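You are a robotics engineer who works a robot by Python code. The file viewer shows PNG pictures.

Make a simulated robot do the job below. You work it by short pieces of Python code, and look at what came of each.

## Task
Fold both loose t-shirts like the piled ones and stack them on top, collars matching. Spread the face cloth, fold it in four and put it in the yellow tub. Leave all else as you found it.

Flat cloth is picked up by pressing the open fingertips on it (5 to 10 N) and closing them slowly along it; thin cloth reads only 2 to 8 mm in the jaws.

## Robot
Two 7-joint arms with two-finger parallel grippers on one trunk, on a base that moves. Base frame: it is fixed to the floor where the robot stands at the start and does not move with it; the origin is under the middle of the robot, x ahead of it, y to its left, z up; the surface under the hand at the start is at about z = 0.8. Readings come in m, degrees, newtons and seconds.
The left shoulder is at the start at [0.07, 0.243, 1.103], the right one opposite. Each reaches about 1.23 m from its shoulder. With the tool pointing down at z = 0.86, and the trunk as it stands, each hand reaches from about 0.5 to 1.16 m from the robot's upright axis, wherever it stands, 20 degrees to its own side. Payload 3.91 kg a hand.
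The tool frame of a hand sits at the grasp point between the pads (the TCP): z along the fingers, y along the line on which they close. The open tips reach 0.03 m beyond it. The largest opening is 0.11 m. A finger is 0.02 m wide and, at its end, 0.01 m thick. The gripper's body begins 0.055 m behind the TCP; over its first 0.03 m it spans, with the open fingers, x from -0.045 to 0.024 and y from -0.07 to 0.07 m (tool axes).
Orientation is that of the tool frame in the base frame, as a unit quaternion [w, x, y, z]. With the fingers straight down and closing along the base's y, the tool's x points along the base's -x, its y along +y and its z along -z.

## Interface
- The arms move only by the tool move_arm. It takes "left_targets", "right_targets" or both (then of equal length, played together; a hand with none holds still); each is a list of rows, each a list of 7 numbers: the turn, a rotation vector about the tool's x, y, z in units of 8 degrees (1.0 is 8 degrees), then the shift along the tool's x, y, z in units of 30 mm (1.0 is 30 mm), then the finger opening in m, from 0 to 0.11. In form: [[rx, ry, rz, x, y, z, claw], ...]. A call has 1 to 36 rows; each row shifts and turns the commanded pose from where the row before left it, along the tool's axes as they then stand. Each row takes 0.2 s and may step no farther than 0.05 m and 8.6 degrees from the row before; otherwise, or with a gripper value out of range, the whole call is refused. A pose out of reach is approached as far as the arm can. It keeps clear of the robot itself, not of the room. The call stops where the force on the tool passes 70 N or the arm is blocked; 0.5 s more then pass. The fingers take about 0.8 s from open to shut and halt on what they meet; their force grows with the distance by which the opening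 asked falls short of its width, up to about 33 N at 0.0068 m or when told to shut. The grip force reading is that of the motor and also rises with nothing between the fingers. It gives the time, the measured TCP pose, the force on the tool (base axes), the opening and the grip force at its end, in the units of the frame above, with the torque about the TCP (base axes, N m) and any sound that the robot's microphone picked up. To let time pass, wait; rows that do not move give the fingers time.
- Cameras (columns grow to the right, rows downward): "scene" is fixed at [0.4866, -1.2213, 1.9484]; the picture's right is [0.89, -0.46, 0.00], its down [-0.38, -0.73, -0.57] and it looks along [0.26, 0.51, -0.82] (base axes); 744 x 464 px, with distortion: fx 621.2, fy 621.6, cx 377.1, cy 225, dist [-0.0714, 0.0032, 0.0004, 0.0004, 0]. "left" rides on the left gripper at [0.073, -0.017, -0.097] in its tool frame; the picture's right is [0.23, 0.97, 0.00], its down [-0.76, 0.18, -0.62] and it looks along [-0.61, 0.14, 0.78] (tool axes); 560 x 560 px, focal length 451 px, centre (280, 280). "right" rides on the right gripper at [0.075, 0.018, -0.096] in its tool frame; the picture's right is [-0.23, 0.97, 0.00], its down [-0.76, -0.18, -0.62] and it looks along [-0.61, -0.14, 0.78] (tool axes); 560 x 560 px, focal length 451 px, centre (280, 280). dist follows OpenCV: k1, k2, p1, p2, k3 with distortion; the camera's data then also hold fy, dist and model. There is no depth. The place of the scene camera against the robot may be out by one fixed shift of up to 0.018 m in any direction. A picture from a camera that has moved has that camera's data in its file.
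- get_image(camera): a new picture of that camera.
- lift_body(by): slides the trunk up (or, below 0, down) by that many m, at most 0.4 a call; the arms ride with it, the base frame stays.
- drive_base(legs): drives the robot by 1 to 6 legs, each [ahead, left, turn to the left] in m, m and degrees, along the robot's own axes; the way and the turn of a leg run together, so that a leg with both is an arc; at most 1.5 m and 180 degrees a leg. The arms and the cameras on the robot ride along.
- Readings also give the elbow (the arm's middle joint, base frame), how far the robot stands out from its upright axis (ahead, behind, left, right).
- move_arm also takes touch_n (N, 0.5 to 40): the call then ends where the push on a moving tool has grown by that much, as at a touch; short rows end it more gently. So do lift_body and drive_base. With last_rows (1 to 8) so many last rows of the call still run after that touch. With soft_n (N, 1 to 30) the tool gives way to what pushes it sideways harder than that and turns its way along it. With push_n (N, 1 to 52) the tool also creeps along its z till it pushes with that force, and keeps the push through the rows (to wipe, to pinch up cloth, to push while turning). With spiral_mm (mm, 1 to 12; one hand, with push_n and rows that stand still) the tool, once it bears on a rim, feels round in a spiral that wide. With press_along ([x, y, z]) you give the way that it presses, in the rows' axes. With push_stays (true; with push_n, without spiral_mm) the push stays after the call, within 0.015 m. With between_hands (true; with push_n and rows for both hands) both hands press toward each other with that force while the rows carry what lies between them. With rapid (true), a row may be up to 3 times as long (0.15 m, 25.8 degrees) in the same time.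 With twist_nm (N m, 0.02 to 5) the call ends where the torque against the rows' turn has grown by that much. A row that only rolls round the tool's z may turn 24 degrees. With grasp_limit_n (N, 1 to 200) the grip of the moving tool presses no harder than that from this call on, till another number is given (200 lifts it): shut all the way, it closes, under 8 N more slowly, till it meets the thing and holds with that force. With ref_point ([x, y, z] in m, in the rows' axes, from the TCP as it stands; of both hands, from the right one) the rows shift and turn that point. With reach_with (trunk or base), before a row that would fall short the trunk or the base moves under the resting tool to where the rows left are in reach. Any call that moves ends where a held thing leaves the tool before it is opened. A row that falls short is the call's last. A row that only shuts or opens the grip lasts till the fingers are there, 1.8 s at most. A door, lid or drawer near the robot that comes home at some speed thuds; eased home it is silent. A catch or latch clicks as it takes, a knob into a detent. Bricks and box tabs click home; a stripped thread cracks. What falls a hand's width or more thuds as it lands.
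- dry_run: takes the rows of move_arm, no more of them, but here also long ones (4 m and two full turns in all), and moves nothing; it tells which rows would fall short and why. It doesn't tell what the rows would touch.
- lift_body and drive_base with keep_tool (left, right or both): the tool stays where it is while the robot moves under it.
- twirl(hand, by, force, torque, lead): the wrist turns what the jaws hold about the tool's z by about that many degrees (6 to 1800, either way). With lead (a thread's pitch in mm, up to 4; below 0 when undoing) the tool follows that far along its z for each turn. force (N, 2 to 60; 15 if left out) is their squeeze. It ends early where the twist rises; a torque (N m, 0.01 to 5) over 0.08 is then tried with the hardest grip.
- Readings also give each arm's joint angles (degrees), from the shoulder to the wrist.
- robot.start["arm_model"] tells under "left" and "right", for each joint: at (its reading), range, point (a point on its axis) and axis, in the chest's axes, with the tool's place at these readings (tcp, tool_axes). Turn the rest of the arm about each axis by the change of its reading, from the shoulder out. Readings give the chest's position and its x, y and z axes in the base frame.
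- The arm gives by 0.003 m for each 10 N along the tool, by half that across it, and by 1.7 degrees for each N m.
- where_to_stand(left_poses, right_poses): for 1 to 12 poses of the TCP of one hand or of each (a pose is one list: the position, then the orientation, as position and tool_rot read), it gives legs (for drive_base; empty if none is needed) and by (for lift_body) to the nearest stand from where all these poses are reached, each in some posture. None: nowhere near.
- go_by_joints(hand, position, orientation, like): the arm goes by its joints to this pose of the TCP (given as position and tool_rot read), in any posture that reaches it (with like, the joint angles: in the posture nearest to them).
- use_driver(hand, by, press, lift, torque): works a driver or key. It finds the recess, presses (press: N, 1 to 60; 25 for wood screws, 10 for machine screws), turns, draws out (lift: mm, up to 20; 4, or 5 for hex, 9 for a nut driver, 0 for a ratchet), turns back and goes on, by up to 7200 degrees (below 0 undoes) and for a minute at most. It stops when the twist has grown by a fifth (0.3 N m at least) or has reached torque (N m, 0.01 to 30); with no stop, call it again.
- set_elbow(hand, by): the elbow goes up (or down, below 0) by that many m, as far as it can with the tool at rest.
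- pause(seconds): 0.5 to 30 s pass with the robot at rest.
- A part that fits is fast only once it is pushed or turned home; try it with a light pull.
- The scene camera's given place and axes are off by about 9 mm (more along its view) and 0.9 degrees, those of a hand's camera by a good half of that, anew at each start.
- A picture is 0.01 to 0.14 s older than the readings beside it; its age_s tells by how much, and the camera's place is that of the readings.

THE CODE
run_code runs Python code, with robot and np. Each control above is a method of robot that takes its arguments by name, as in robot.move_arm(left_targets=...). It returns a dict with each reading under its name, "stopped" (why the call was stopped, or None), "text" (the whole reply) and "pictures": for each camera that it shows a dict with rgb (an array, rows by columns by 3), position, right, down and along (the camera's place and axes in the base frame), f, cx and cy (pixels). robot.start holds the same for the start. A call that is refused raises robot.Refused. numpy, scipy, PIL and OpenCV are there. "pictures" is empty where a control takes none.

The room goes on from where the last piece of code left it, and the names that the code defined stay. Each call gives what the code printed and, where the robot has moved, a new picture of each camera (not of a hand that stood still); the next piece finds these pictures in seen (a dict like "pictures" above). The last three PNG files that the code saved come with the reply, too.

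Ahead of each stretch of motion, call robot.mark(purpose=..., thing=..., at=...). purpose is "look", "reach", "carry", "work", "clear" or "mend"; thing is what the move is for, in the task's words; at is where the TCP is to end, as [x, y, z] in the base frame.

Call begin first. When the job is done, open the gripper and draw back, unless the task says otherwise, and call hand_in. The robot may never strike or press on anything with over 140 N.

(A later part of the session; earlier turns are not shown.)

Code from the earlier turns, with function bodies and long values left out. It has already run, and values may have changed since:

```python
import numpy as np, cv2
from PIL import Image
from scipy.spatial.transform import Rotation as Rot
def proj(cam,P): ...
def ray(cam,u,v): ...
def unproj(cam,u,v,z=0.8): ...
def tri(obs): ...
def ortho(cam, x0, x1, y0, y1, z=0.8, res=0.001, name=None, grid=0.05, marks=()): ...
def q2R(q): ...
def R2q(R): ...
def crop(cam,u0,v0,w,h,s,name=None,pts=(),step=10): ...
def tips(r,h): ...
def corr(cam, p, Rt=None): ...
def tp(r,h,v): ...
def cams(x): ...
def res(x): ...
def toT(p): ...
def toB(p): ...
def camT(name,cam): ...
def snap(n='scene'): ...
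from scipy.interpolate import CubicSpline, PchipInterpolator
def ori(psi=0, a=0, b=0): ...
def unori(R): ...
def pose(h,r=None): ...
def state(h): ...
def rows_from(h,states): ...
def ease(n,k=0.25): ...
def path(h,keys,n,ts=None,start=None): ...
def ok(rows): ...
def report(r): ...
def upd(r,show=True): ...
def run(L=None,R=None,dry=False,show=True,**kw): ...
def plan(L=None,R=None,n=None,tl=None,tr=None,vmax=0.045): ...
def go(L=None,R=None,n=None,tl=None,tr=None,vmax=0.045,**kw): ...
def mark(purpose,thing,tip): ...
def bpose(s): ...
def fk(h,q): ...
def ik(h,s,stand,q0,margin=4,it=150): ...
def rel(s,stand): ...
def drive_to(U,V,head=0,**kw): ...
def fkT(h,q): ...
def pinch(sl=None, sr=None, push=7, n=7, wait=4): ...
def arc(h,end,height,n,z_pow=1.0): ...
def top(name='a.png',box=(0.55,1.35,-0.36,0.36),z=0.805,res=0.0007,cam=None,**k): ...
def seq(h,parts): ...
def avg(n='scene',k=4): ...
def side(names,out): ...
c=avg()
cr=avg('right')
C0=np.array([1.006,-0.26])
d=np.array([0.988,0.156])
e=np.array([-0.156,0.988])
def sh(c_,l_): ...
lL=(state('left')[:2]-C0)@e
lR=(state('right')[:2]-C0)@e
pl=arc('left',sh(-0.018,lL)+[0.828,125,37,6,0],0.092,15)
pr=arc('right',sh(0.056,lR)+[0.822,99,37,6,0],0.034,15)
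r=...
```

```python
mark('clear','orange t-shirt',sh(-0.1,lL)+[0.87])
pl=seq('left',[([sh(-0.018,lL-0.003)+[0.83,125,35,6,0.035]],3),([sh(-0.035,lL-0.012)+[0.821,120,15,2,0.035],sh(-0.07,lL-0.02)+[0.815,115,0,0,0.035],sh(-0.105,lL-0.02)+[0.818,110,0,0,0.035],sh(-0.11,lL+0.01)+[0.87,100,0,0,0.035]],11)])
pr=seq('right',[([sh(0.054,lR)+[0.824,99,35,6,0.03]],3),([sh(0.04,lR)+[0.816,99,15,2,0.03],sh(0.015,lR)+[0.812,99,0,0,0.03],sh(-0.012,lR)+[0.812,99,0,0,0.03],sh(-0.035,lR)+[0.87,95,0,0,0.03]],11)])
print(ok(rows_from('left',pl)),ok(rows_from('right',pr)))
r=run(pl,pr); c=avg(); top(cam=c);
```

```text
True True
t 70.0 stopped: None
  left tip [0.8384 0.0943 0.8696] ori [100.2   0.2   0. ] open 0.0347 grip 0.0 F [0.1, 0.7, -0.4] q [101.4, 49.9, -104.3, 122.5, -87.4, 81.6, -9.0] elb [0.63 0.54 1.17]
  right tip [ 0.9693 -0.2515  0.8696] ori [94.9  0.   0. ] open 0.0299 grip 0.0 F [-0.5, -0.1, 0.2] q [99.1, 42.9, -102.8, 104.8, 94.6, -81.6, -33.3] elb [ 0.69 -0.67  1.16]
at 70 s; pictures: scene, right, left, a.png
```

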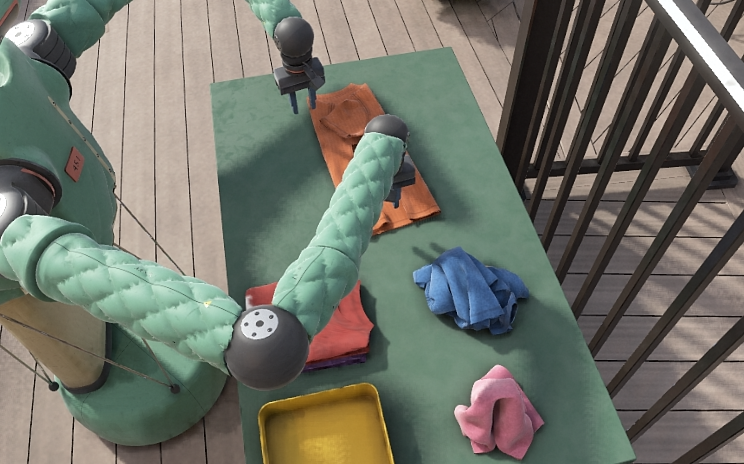

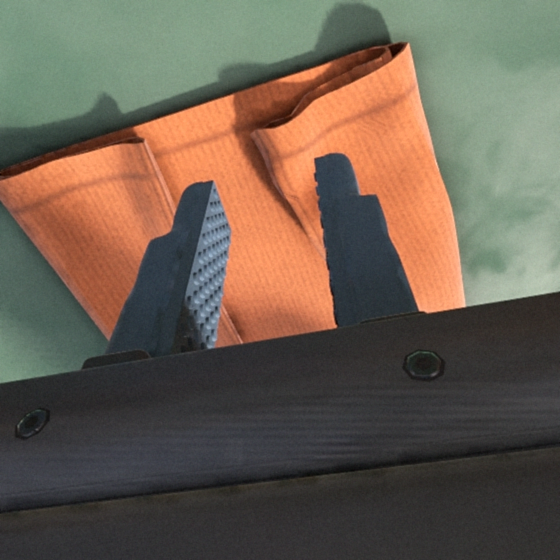

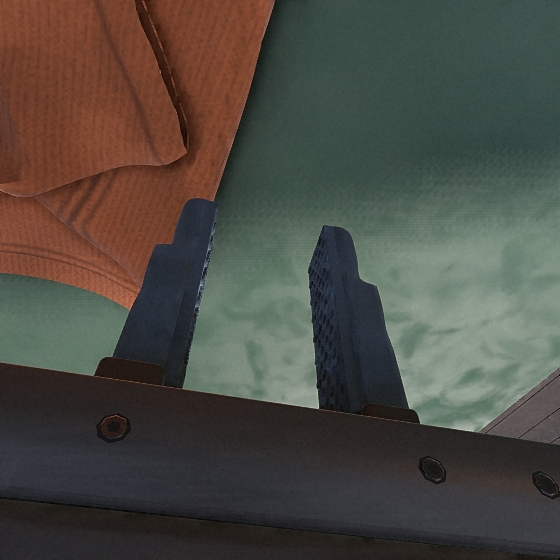

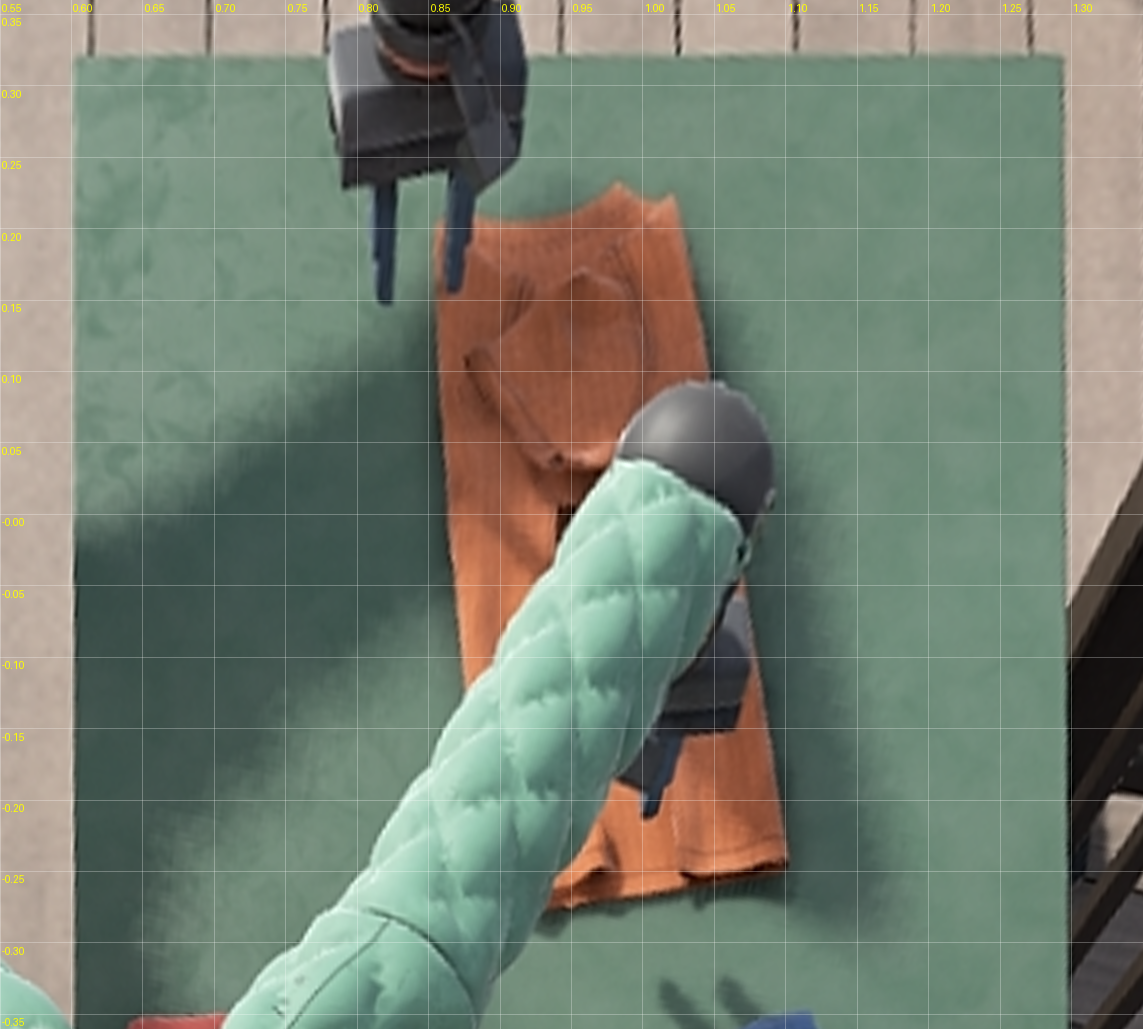

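```python
def orthoS(cam,C,ang,c0,c1,l0,l1,z,res,name,grid=0.02,marks=()):
    Rz=Rot.from_euler('z',ang,degrees=True).as_matrix(); c=dict(cam); c['position']=Rz.T@(cam['position']-np.r_[C,0])
    for k in('right','down','along'): c[k]=Rz.T@cam[k]
    ortho(c,c0,c1,l0,l1,z=z,res=res,name=name,grid=grid,marks=marks)
orthoS(c,C0,9,-0.14,0.14,0.25,0.54,0.808,0.0004,'a.png')
def lean(ang,az): return [ang*np.cos(np.radians(az)),ang*np.sin(np.radians(az))]
Lg=sh(0.072,0.448)+[0.82,9]+lean(-15,9)+[0.04]; Rg=sh(-0.058,0.452)+[0.82,9]+lean(15,9)+[0.04]
Ls=[Lg,(1.03,-0.1,1.2,40,0,-12,0),(0.87,-0.39,1.3,90,15,-15,0),(0.635,-0.39,1.05,90,0,-15,0),(0.83,-0.39,0.86,90,-35,-15,0)]
Rs=[Rg,(0.93,-0.185,1.2,40,20,12,0),(0.87,-0.52,1.3,90,15,15,0),(0.635,-0.52,1.05,90,0,15,0),(0.83,-0.52,0.86,90,-35,15,0)]
for k in range(1,6): run(Ls[:k],Rs[:k],dry=True)
```

```text
every row is in reach
every row is in reach
every row is in reach
every row is in reach
every row is in reach
at 70 s; pictures: scene, a.png
```

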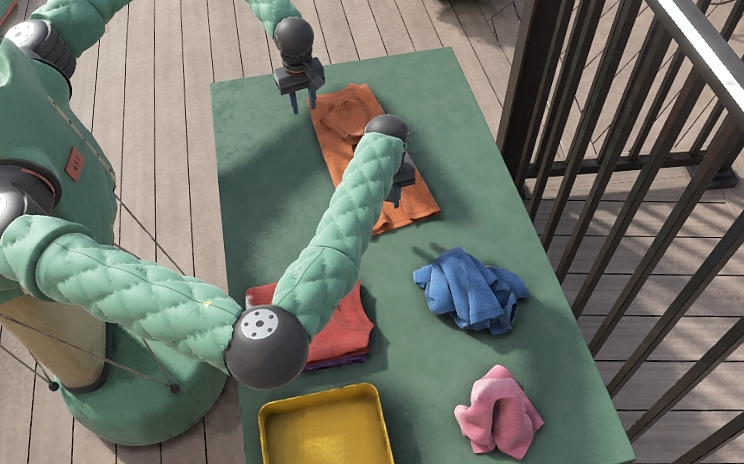

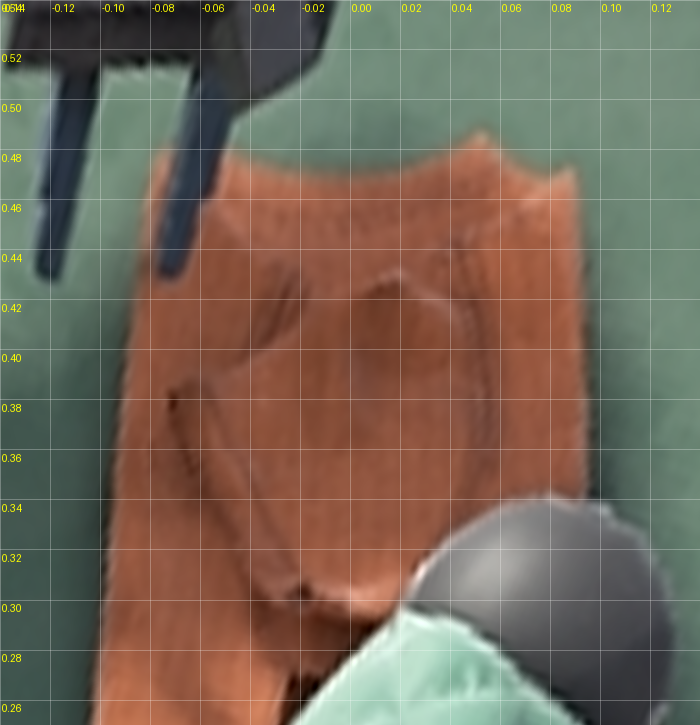

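```python
Lg=sh(0.073,0.437)+[0.825,9]+lean(-13,9)+[0.034]; Rg=sh(-0.061,0.44)+[0.825,9]+lean(13,9)+[0.034]
Lk=[sh(0.05,0.44)+[0.89,40]+lean(-10,9)+[0.034],list(np.array(Lg)+[0,0,0.025,0,0,0,0]),Lg]
Rk=[sh(-0.07,0.2)+[0.90,45]+lean(8,9)+[0.034],sh(-0.063,0.41)+[0.87,12]+lean(13,9)+[0.034],Rg]
r=go(Lk,Rk,tl=[.45,.8,1],tr=[.45,.85,1],dry=True)
if 'every row' in r['text']:
    mark('reach','orange t-shirt',Lg); r=go(Lk,Rk,tl=[.45,.8,1],tr=[.45,.85,1])
```

```text
every row is in reach
t 75.3 stopped: None
  left tip [1.0105 0.1836 0.8253] ori [  9.1 -12.9  -1.9] open 0.0347 grip 0.1 F [0.2, -0.2, 0.2] q [92.7, 44.4, -99.7, 90.1, -78.3, 89.9, -126.8] elb [0.67 0.5  1.12]
  right tip [0.8783 0.1656 0.8251] ori [ 9.1 13.2  2.1] open 0.033 grip 0.0 F [-0.3, -0.3, 0.2] q [95.7, 4.8, -101.9, 98.5, 80.0, -76.6, 87.4] elb [ 0.81 -0.34  1.15]
at 75 s; pictures: scene, right, left
```

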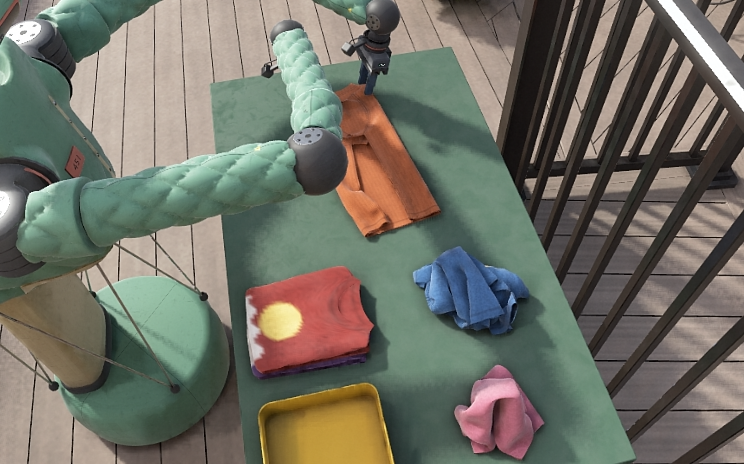

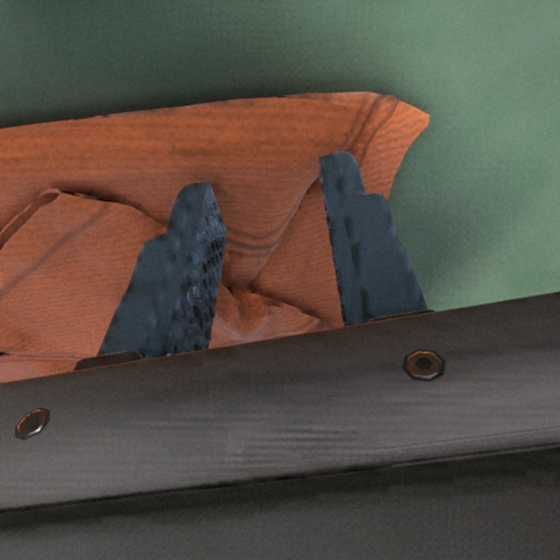

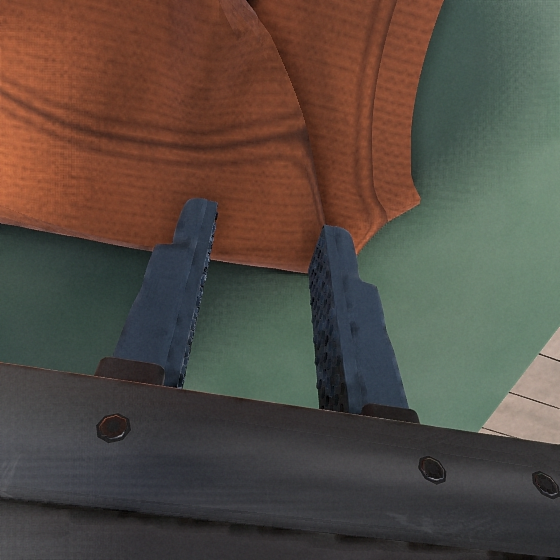

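```python
def foot(s,z=None):
    R=ori(*s[3:6]); p=np.array(s[:3],float); 
    if z is not None: p[2]=z
    return np.array([p+R@[sx*.01,sy*(s[6]/2+t),0] for sy in(-1,1) for t in(0,.009) for sx in(-1,1)])
def two(ia,ib,name='a.png'):
    o=Image.new('RGB',(ia.width+ib.width,max(ia.height,ib.height))); o.paste(ia,(0,0)); o.paste(ib,(ia.width,0)); o.save(name)
cl=avg('left');cr=avg('right')
two(crop(cl,130,80,330,260,2.5,pts=proj(cl,foot(state('left'),0.807)),step=0),crop(cr,130,50,330,260,2.5,pts=proj(cr,foot(state('right'),0.807)),step=0))
```

```text
at 75 s; pictures: a.png
```

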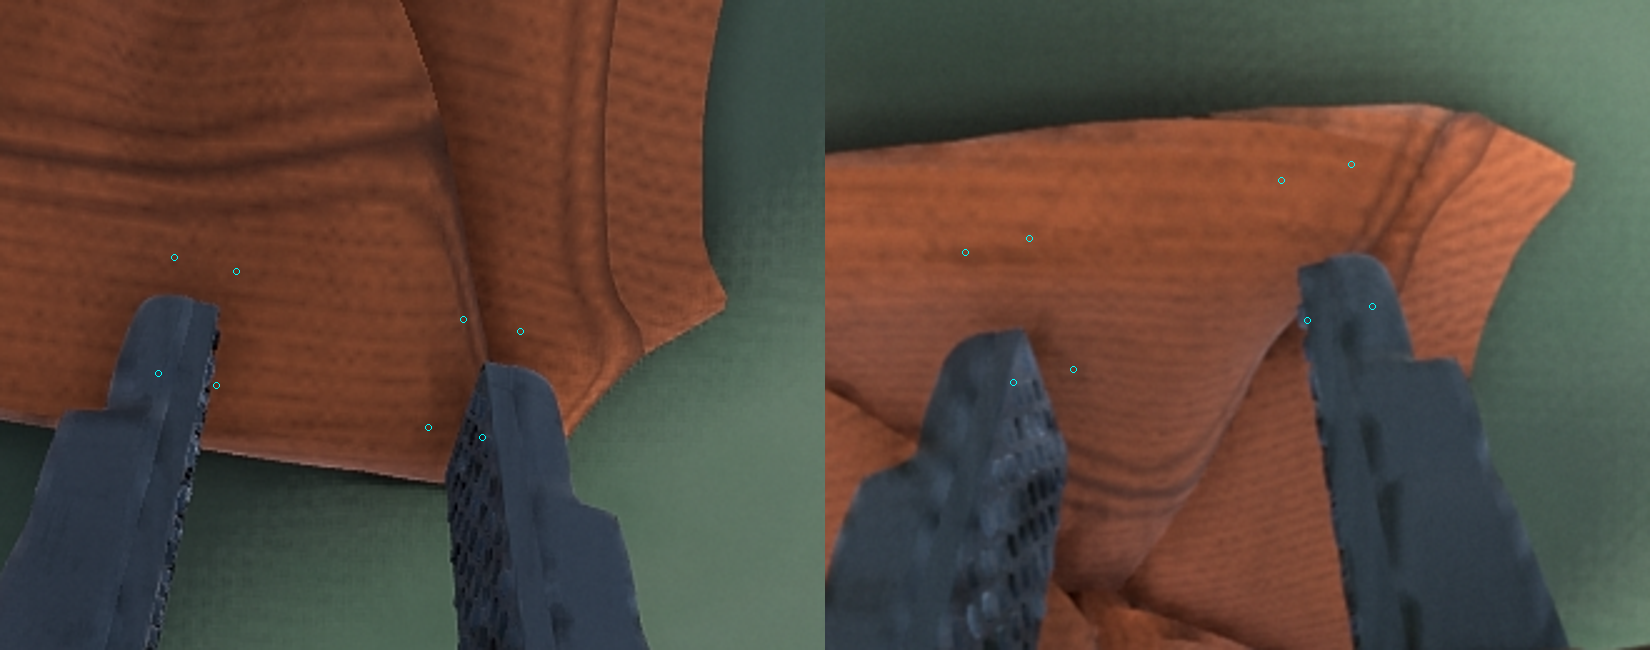

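```python
mark('work','orange t-shirt',sh(0.073,0.424)+[0.805])
go([sh(0.073,0.436)+[0.813,9]+lean(-12,9)+[0.034]],[sh(-0.061,0.439)+[0.813,9]+lean(12,9)+[0.034]],n=2,show=False)
r=pinch(-1,-1,push=8,n=6,wait=4)
```

```text
t 78.9 stopped: None
  left tip [1.0106 0.1679 0.8058] ori [  8.8 -11.8  -2. ] open 0.002 grip 33.2 F [0.7, 1.6, 7.6] q [91.9, 43.4, -100.7, 90.4, -79.4, 87.4, -126.0] elb [0.68 0.5  1.11]
  right tip [0.8808 0.1513 0.8056] ori [ 8.6 11.7  1.6] open 0.0058 grip 5.3 F [0.1, 2.2, 9.9] q [94.5, 5.9, -102.8, 98.5, 80.2, -75.9, 86.8] elb [ 0.81 -0.35  1.14]
at 79 s; pictures: scene, right, left
```

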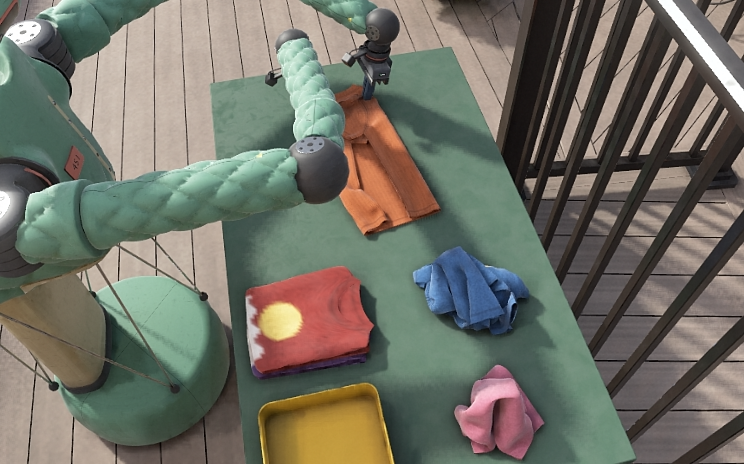

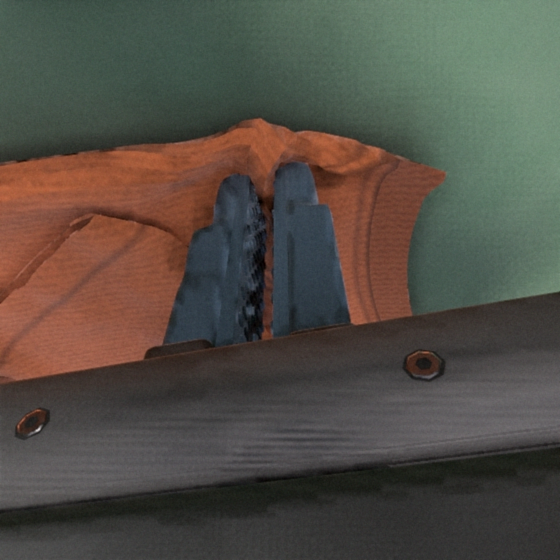

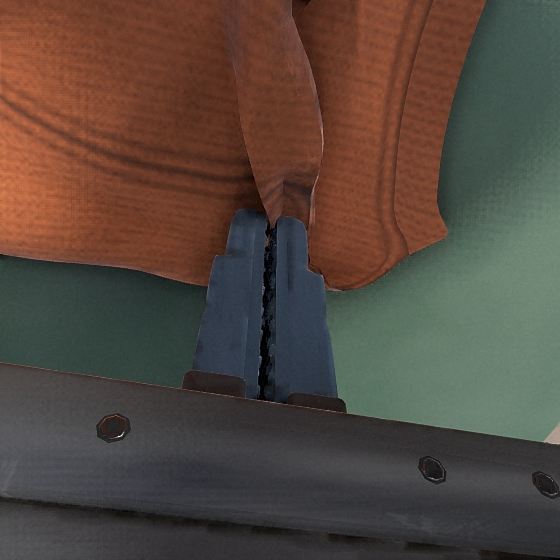

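```python
def pairpose(mid,phi,sep,out=13,fw=0,claw=0):
    # hands on a line at angle phi; fw: fingers lean toward phi-90
    u=np.array([np.cos(np.radians(phi)),np.sin(np.radians(phi))]); w=np.array([u[1],-u[0]]); res=[]
    for sg in(1,-1):
        M=Rot.from_rotvec(np.radians(-fw)*np.r_[u,0]).as_matrix()@ori(phi,*(-sg*out*u))
        ps,a,b=unori(M); ps+=360*np.round((phi-ps)/360)
        res.append([mid[0]+sg*sep/2*u[0],mid[1]+sg*sep/2*u[1],mid[2],ps,a,b,claw])
    return res
def pairpath(start,keys,n,ts=None):
    K=np.array([start]+keys,float)   # U,V,z,phi,sep,out,fw,claw
    if ts is None:
        dd=np.linalg.norm(np.diff(K[:,:3],axis=0),axis=1)+np.abs(np.diff(K[:,3]))*0.002+np.abs(np.diff(K[:,6]))*0.001+1e-3; ts=np.cumsum(dd)/dd.sum()
    P=PchipInterpolator(np.r_[0,ts],K)(np.minimum(ease(n),1)); pp=[pairpose(p[:3],*p[3:]) for p in P]
    return np.array([p[0] for p in pp]),np.array([p[1] for p in pp])
print(np.round(pairpose([0.8,0,1],90,0.13,13,20),2))
mid=(state('left')[:3]+state('right')[:3])/2
PS=list(mid)+[7.5,0.131,12,0,0]
k=[[mid[0]+0.002,mid[1]-0.012,0.86,8,0.131,12,0,0],[mid[0]+0.012,mid[1]-0.09,0.99,9,0.131,13,0,0]]
pl,pr=pairpath(PS,k,8); mark('carry','orange t-shirt',pl[-1]); r=run(pl,pr); PS=k[-1]
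crop(avg(),270,20,200,230,5,'a.png');
```

```text
[[ 8.000e-01  6.000e-02  1.000e+00  8.770e+01  1.965e+01 -1.326e+01
   0.000e+00]
 [ 8.000e-01 -6.000e-02  1.000e+00  9.230e+01  1.965e+01  1.326e+01
   0.000e+00]]
t 81.1 stopped: None
  left tip [1.0218 0.0786 0.986 ] ori [  8.9 -12.7  -2.1] open 0.002 grip 33.6 F [0.2, 0.0, 0.1] q [101.1, 35.9, -95.4, 87.3, -70.4, 98.0, -119.8] elb [0.72 0.44 1.19]
  right tip [0.8936 0.058  0.9864] ori [ 8.9 12.9  1.8] open 0.0034 grip 32.5 F [0.1, -0.4, 0.0] q [104.5, 17.0, -94.6, 105.8, 90.0, -83.6, 80.8] elb [ 0.79 -0.45  1.23]
at 81 s; pictures: scene, right, left, a.png
```

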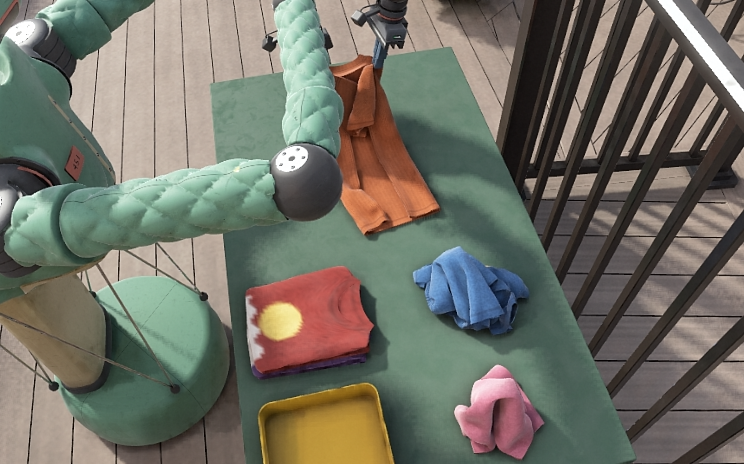

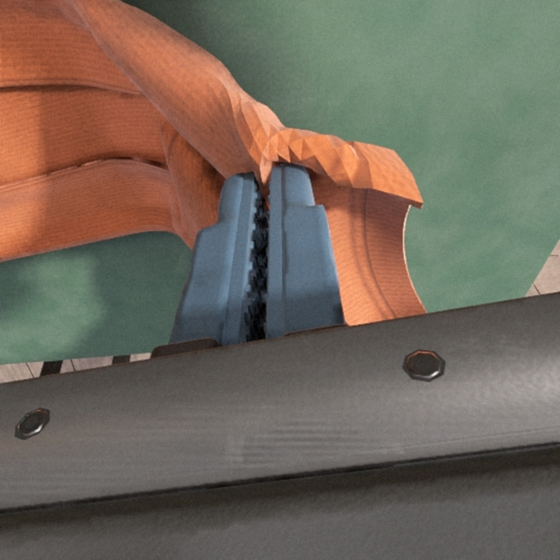

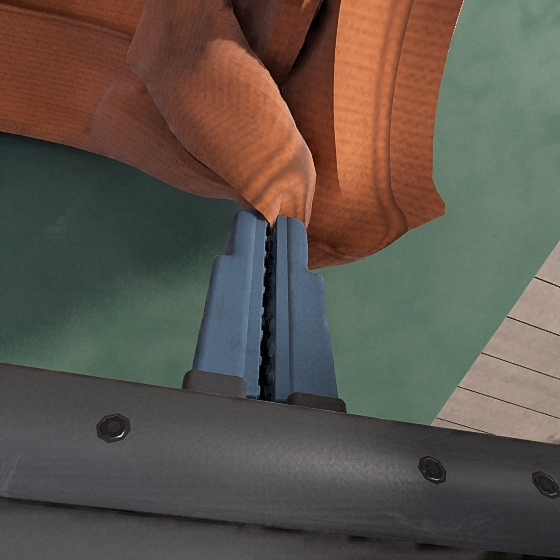

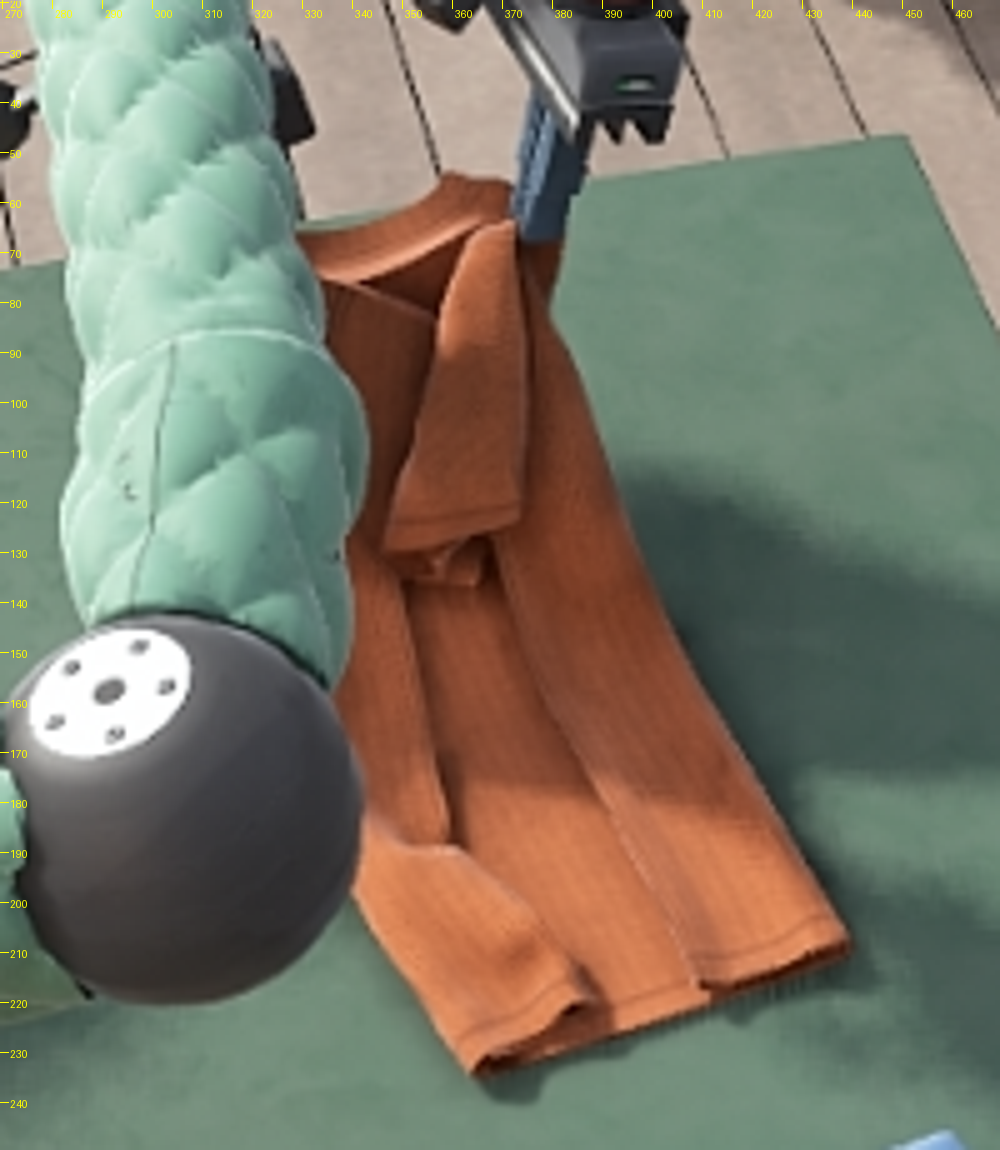

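```python
k=[[0.975,-0.09,1.17,12,0.15,13,5,0],[0.97,-0.21,1.29,25,0.158,13,10,0],[0.90,-0.36,1.325,65,0.16,13,12,0],[0.85,-0.46,1.32,90,0.16,13,12,0]]
pl,pr=pairpath(PS,k,24); print(ok(rows_from('left',pl)),ok(rows_from('right',pr)))
r=run(pl,pr,dry=True)
if 'every row' in r['text']:
    mark('carry','orange t-shirt',pl[-1]); r=run(pl,pr); PS=k[-1]
    c=avg(); crop(c,200,60,320,330,3,'a.png',step=20);
```

```text
True True
every row is in reach
t 87.4 stopped: None
  left tip [ 0.851  -0.3831  1.3188] ori [ 88.7  11.6 -12.9] open 0.002 grip 33.2 F [0.4, -0.2, -0.2] q [132.7, 2.9, -94.6, 81.4, -56.4, 79.4, -13.1] elb [0.67 0.14 1.47]
  right tip [ 0.8526 -0.542   1.3166] ori [91.6 12.  13.2] open 0.0034 grip 32.8 F [0.0, 0.0, 0.1] q [119.4, 68.5, -77.7, 100.4, 113.3, -108.1, -49.9] elb [ 0.48 -0.82  1.22]
at 88 s; pictures: scene, right, left, a.png
```

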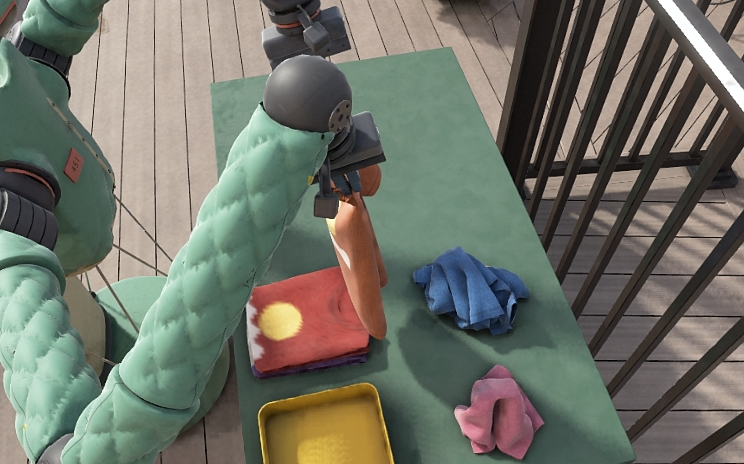

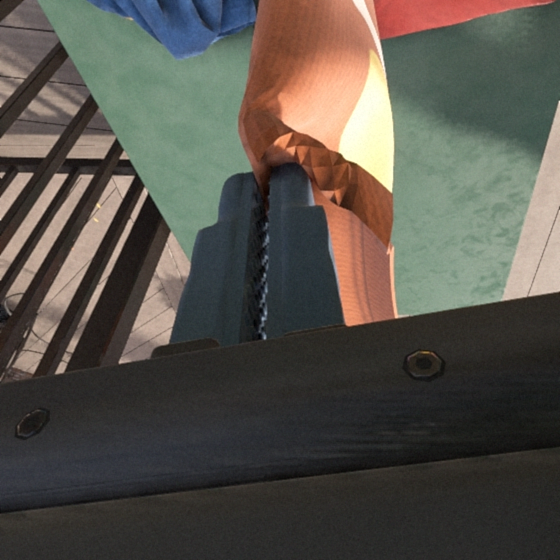

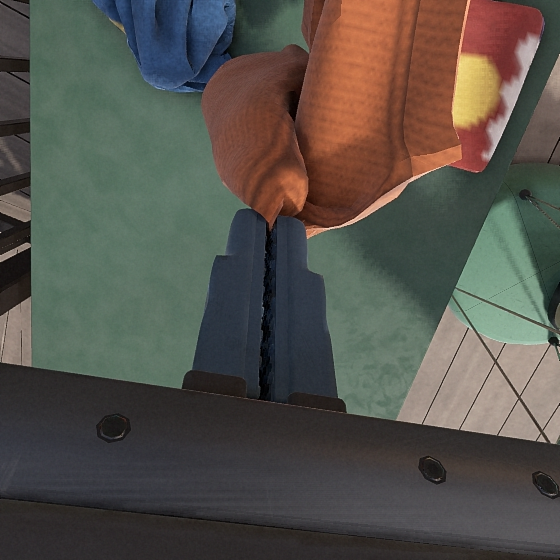

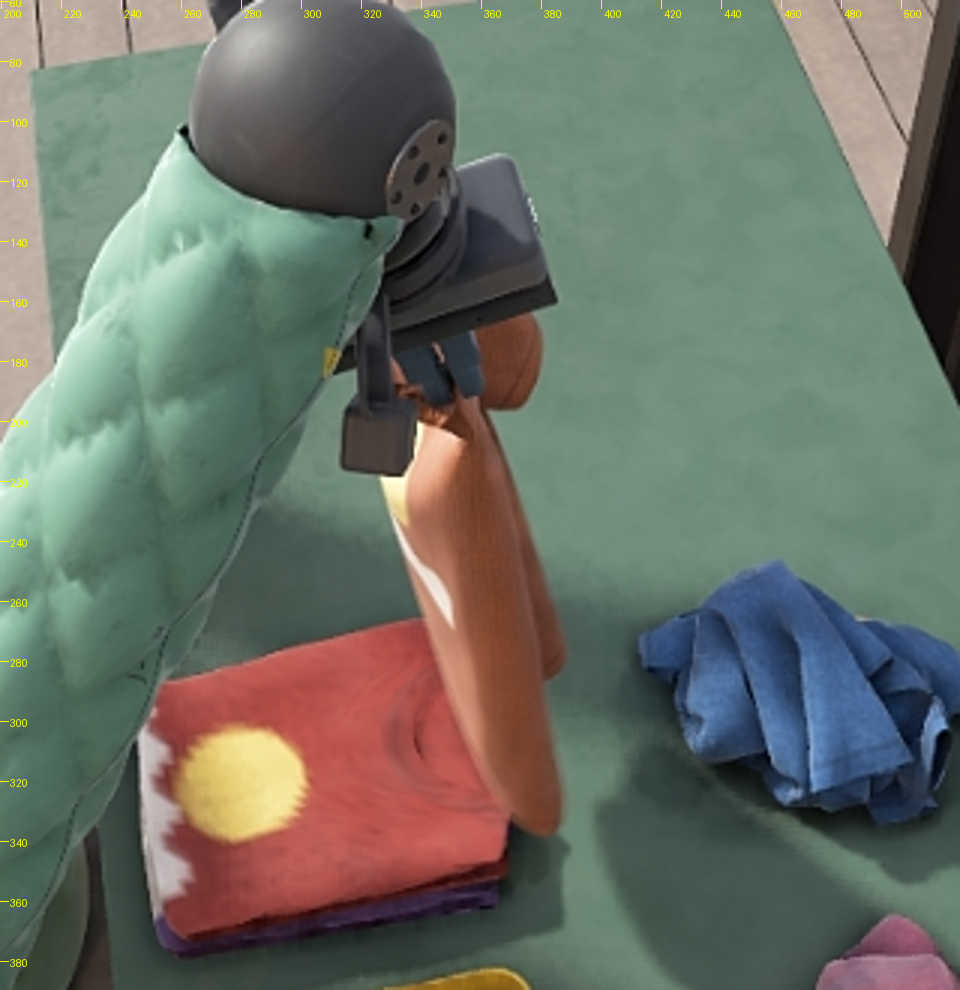

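```python
for uv in [(368,332),(381,338),(387,330),(387,282),(381,286),(340,267)]:
    print(uv,np.round(unproj(c,*uv,0.875),3))
cl=avg('left'); crop(cl,100,0,460,260,3,'b.png',step=20)
ortho(c,0.6,1.05,-0.62,-0.25,z=0.875,res=0.0005,name='a.png');
```

```text
(368, 332) [ 0.868 -0.541  0.875]
(381, 338) [ 0.89  -0.559  0.875]
(387, 330) [ 0.905 -0.545  0.875]
(387, 282) [ 0.929 -0.442  0.875]
(381, 286) [ 0.915 -0.448  0.875]
(340, 267) [ 0.843 -0.386  0.875]
at 88 s; pictures: b.png, a.png
```

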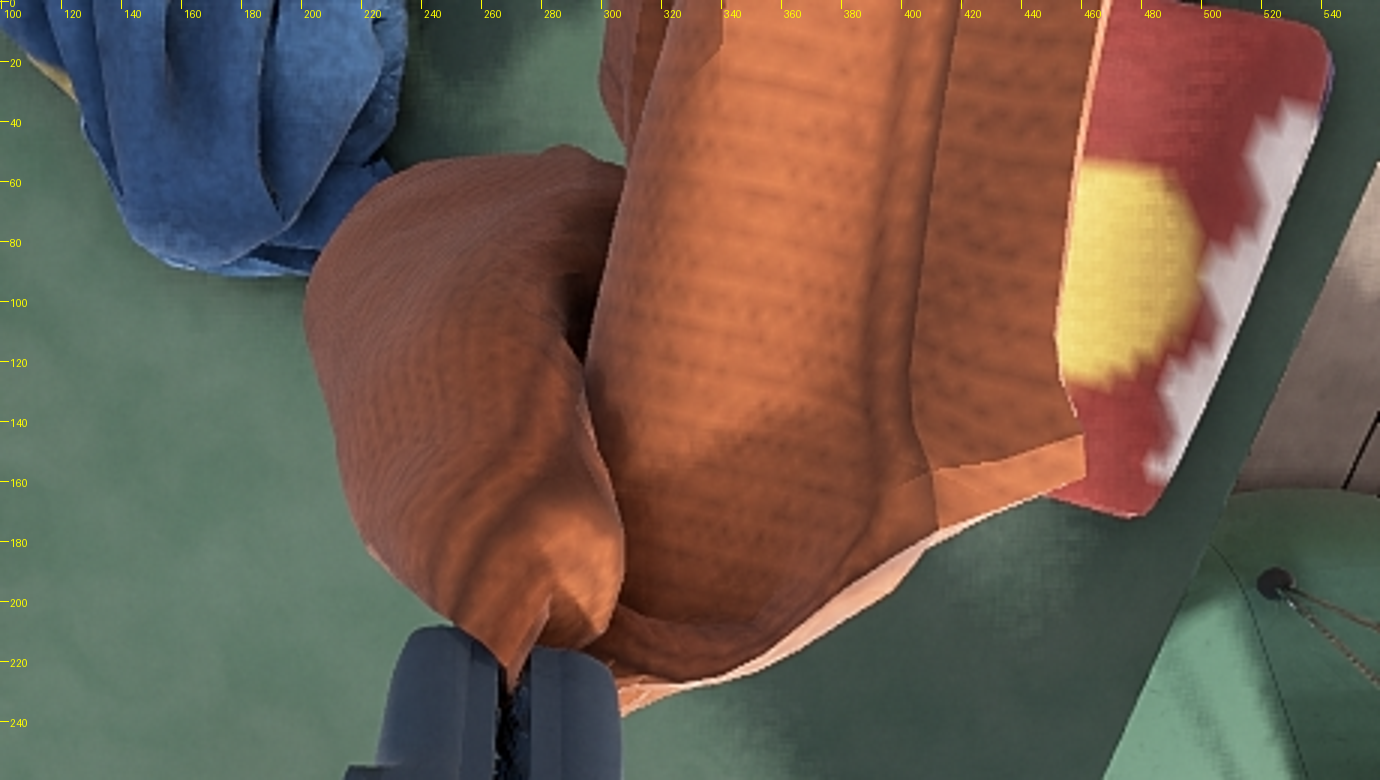

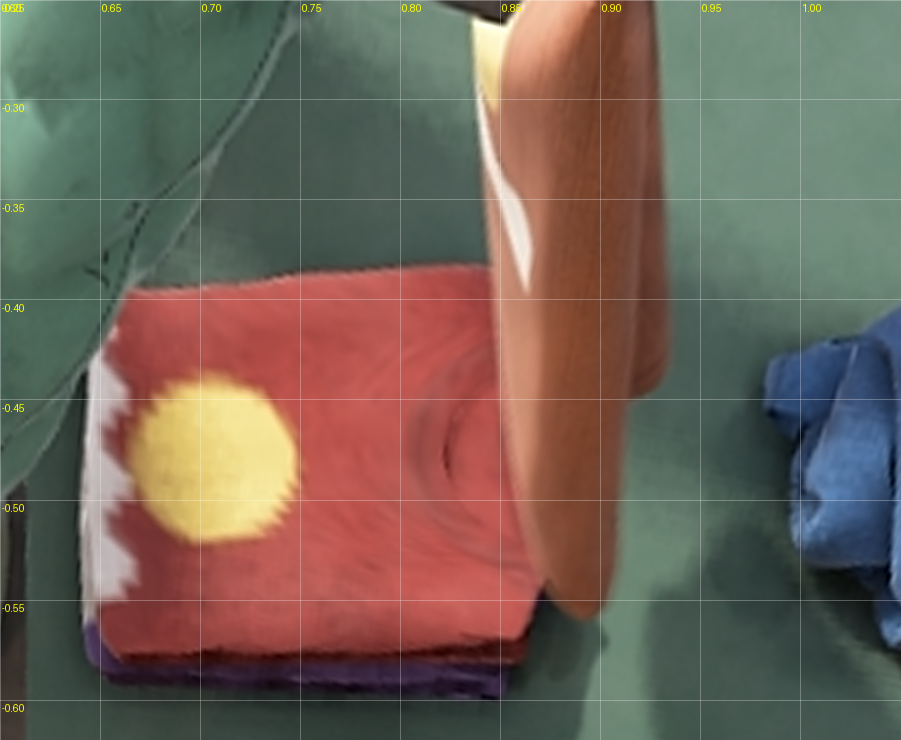

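```python
k=[[0.83,-0.458,1.29,90,0.16,13,10,0],[0.80,-0.458,1.255,90,0.16,13,8,0],[0.72,-0.459,1.195,90,0.16,13,5,0]]
pl,pr=pairpath(PS,k,12)
mark('work','orange t-shirt',pl[-1]); r=run(pl,pr); PS=k[-1]
c=avg(); ortho(c,0.55,1.05,-0.66,-0.2,z=0.84,res=0.0005,name='a.png');
```

```text
t 91.3 stopped: None
  left tip [ 0.7206 -0.3787  1.1945] ori [ 89.4   5.2 -12.8] open 0.002 grip 33.0 F [0.6, -0.4, 0.2] q [131.4, 5.4, -95.1, 102.1, -55.6, 69.2, 1.9] elb [0.68 0.17 1.46]
  right tip [ 0.7201 -0.5386  1.1953] ori [90.8  4.6 13.2] open 0.0034 grip 32.9 F [0.1, 0.1, -0.1] q [115.6, 82.9, -78.5, 120.6, 119.8, -106.4, -43.5] elb [ 0.37 -0.87  1.15]
at 92 s; pictures: scene, right, left, a.png
```

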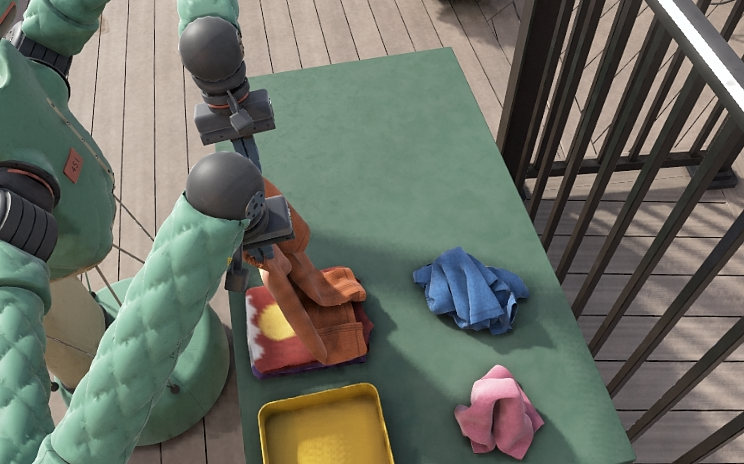

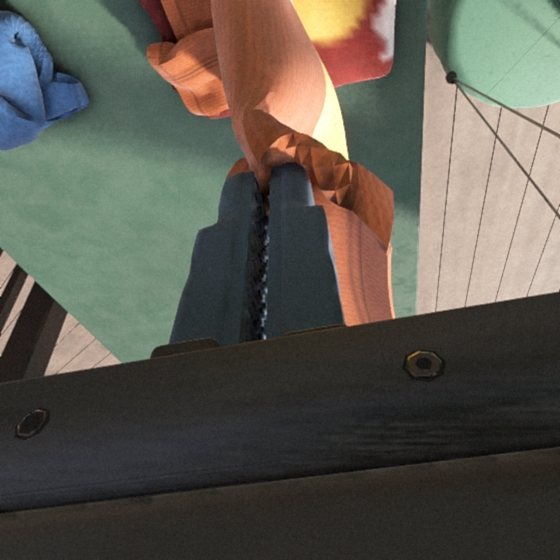

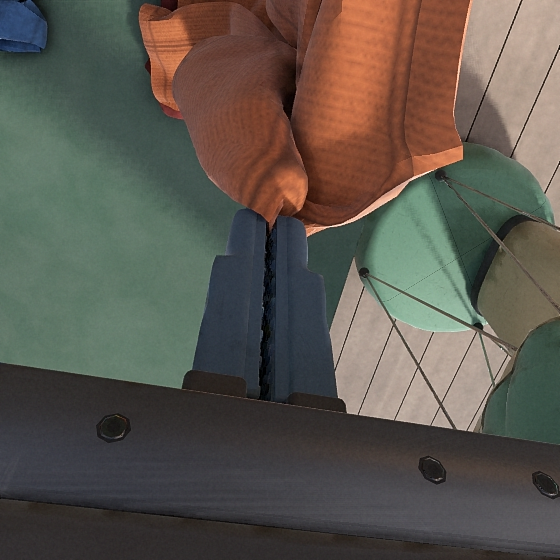

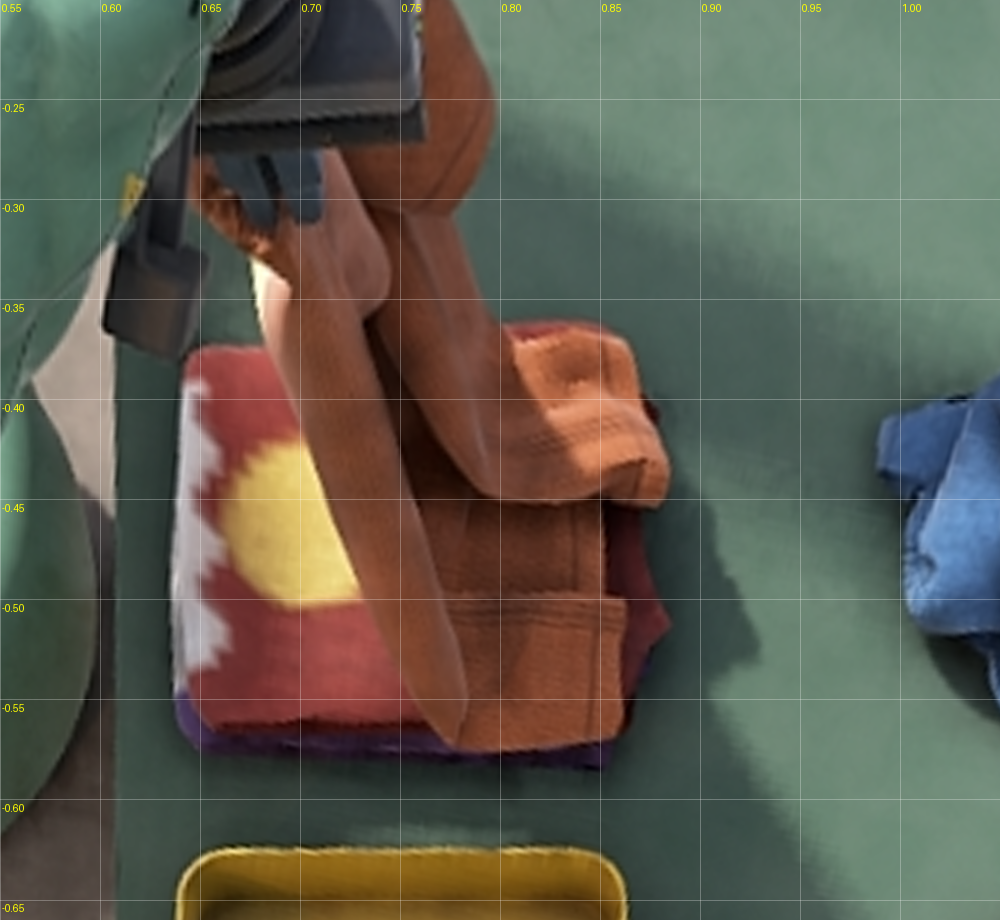

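```python
k=[[0.65,-0.457,1.125,90,0.16,13,0,0],[0.60,-0.457,1.06,90,0.16,13,-5,0]]
pl,pr=pairpath(PS,k,8)
r=run(pl,pr,dry=True)
if 'every row' in r['text']:
    mark('work','orange t-shirt',pl[-1]); r=run(pl,pr); PS=k[-1]
    c=avg(); ortho(c,0.5,1.0,-0.66,-0.2,z=0.84,res=0.0005,name='a.png');
```

```text
every row is in reach
t 94.0 stopped: None
  left tip [ 0.5994 -0.3779  1.0601] ori [ 90.6  -5.  -13.3] open 0.002 grip 33.5 F [0.5, -0.2, 0.5] q [126.9, 2.6, -97.7, 116.2, -56.1, 56.3, 14.5] elb [0.7  0.14 1.42]
  right tip [ 0.5998 -0.5366  1.0598] ori [89.3 -5.  13.2] open 0.0034 grip 33.2 F [-0.2, -0.1, 0.1] q [111.8, 97.3, -85.3, 136.5, 121.2, -103.9, -42.5] elb [ 0.25 -0.88  1.09]
at 94 s; pictures: scene, right, left, a.png
```

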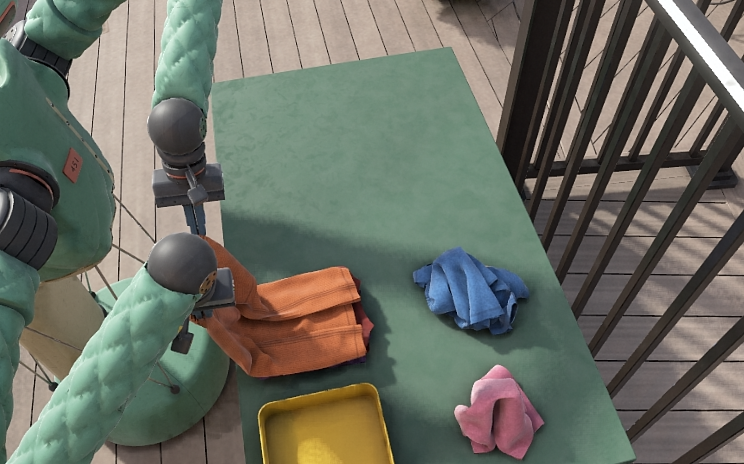

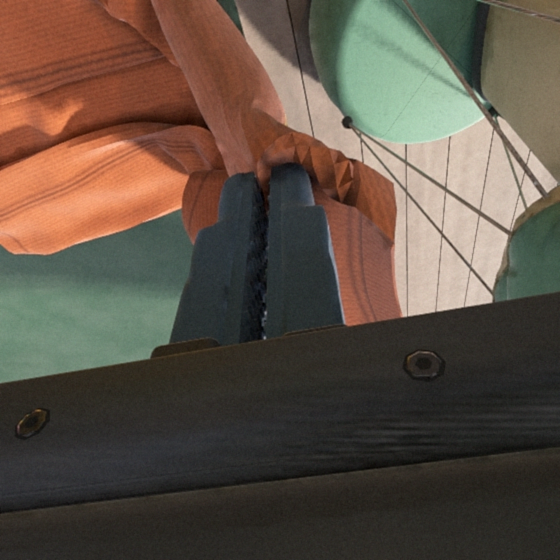

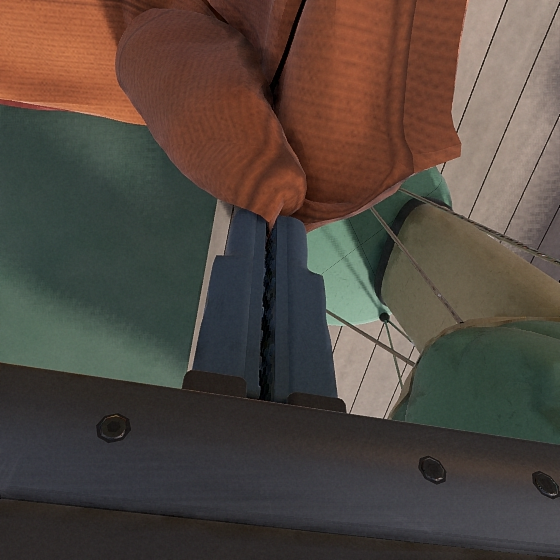

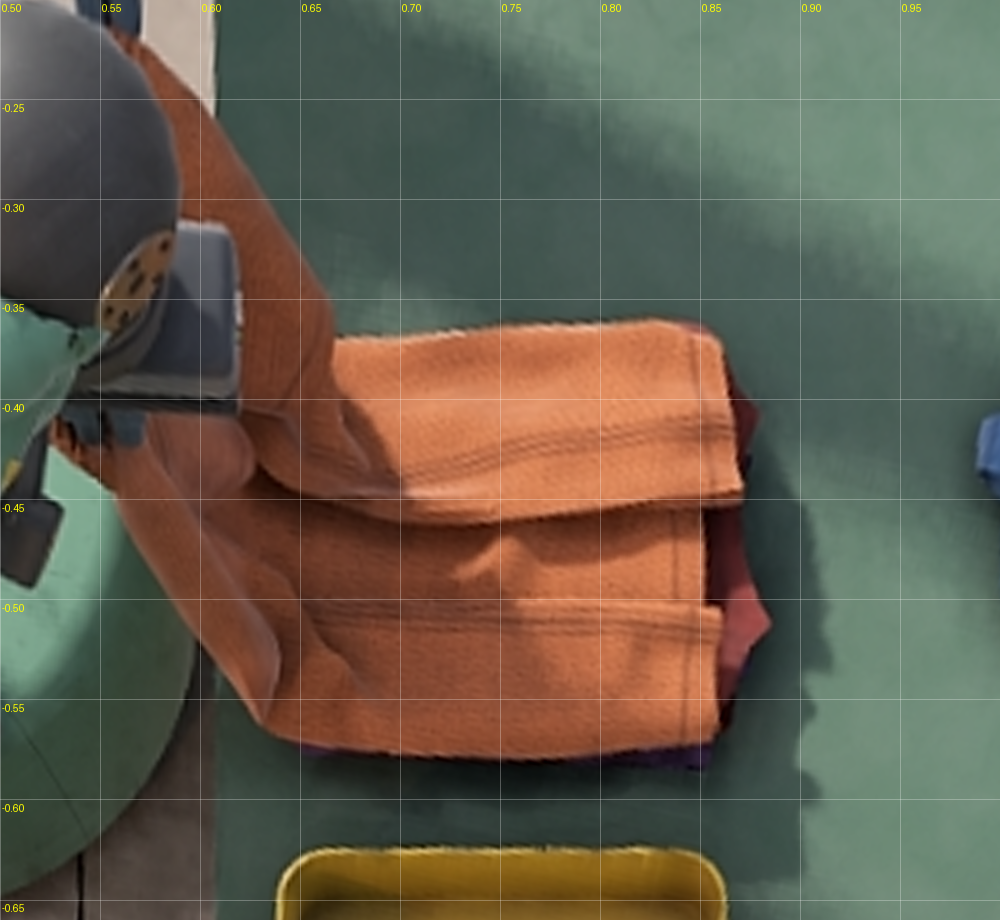

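```python
k=[[0.68,-0.458,1.035,90,0.16,13,-12,0],[0.765,-0.459,0.965,90,0.16,13,-25,0],[0.818,-0.459,0.89,90,0.16,13,-36,0]]
pl,pr=pairpath(PS,k,14)
r=run(pl,pr,dry=True)
if 'every row' in r['text']:
    mark('work','orange t-shirt',pl[-1]); r=run(pl,pr); PS=k[-1]
    c=avg(); ortho(c,0.5,1.0,-0.66,-0.2,z=0.85,res=0.0005,name='a.png');
```

```text
every row is in reach
t 98.0 stopped: None
  left tip [ 0.8184 -0.3782  0.89  ] ori [ 94.3 -35.2 -13.8] open 0.002 grip 32.8 F [0.2, -0.2, 0.3] q [97.3, 2.7, -102.9, 83.9, -42.9, 74.6, -16.1] elb [0.81 0.14 1.16]
  right tip [ 0.8179 -0.5405  0.891 ] ori [ 85.6 -35.3  13.9] open 0.0034 grip 33.2 F [-0.4, 0.0, 0.1] q [94.4, 69.9, -99.1, 102.2, 121.7, -106.3, -49.6] elb [ 0.5  -0.83  1.11]
at 98 s; pictures: scene, right, left, a.png
```

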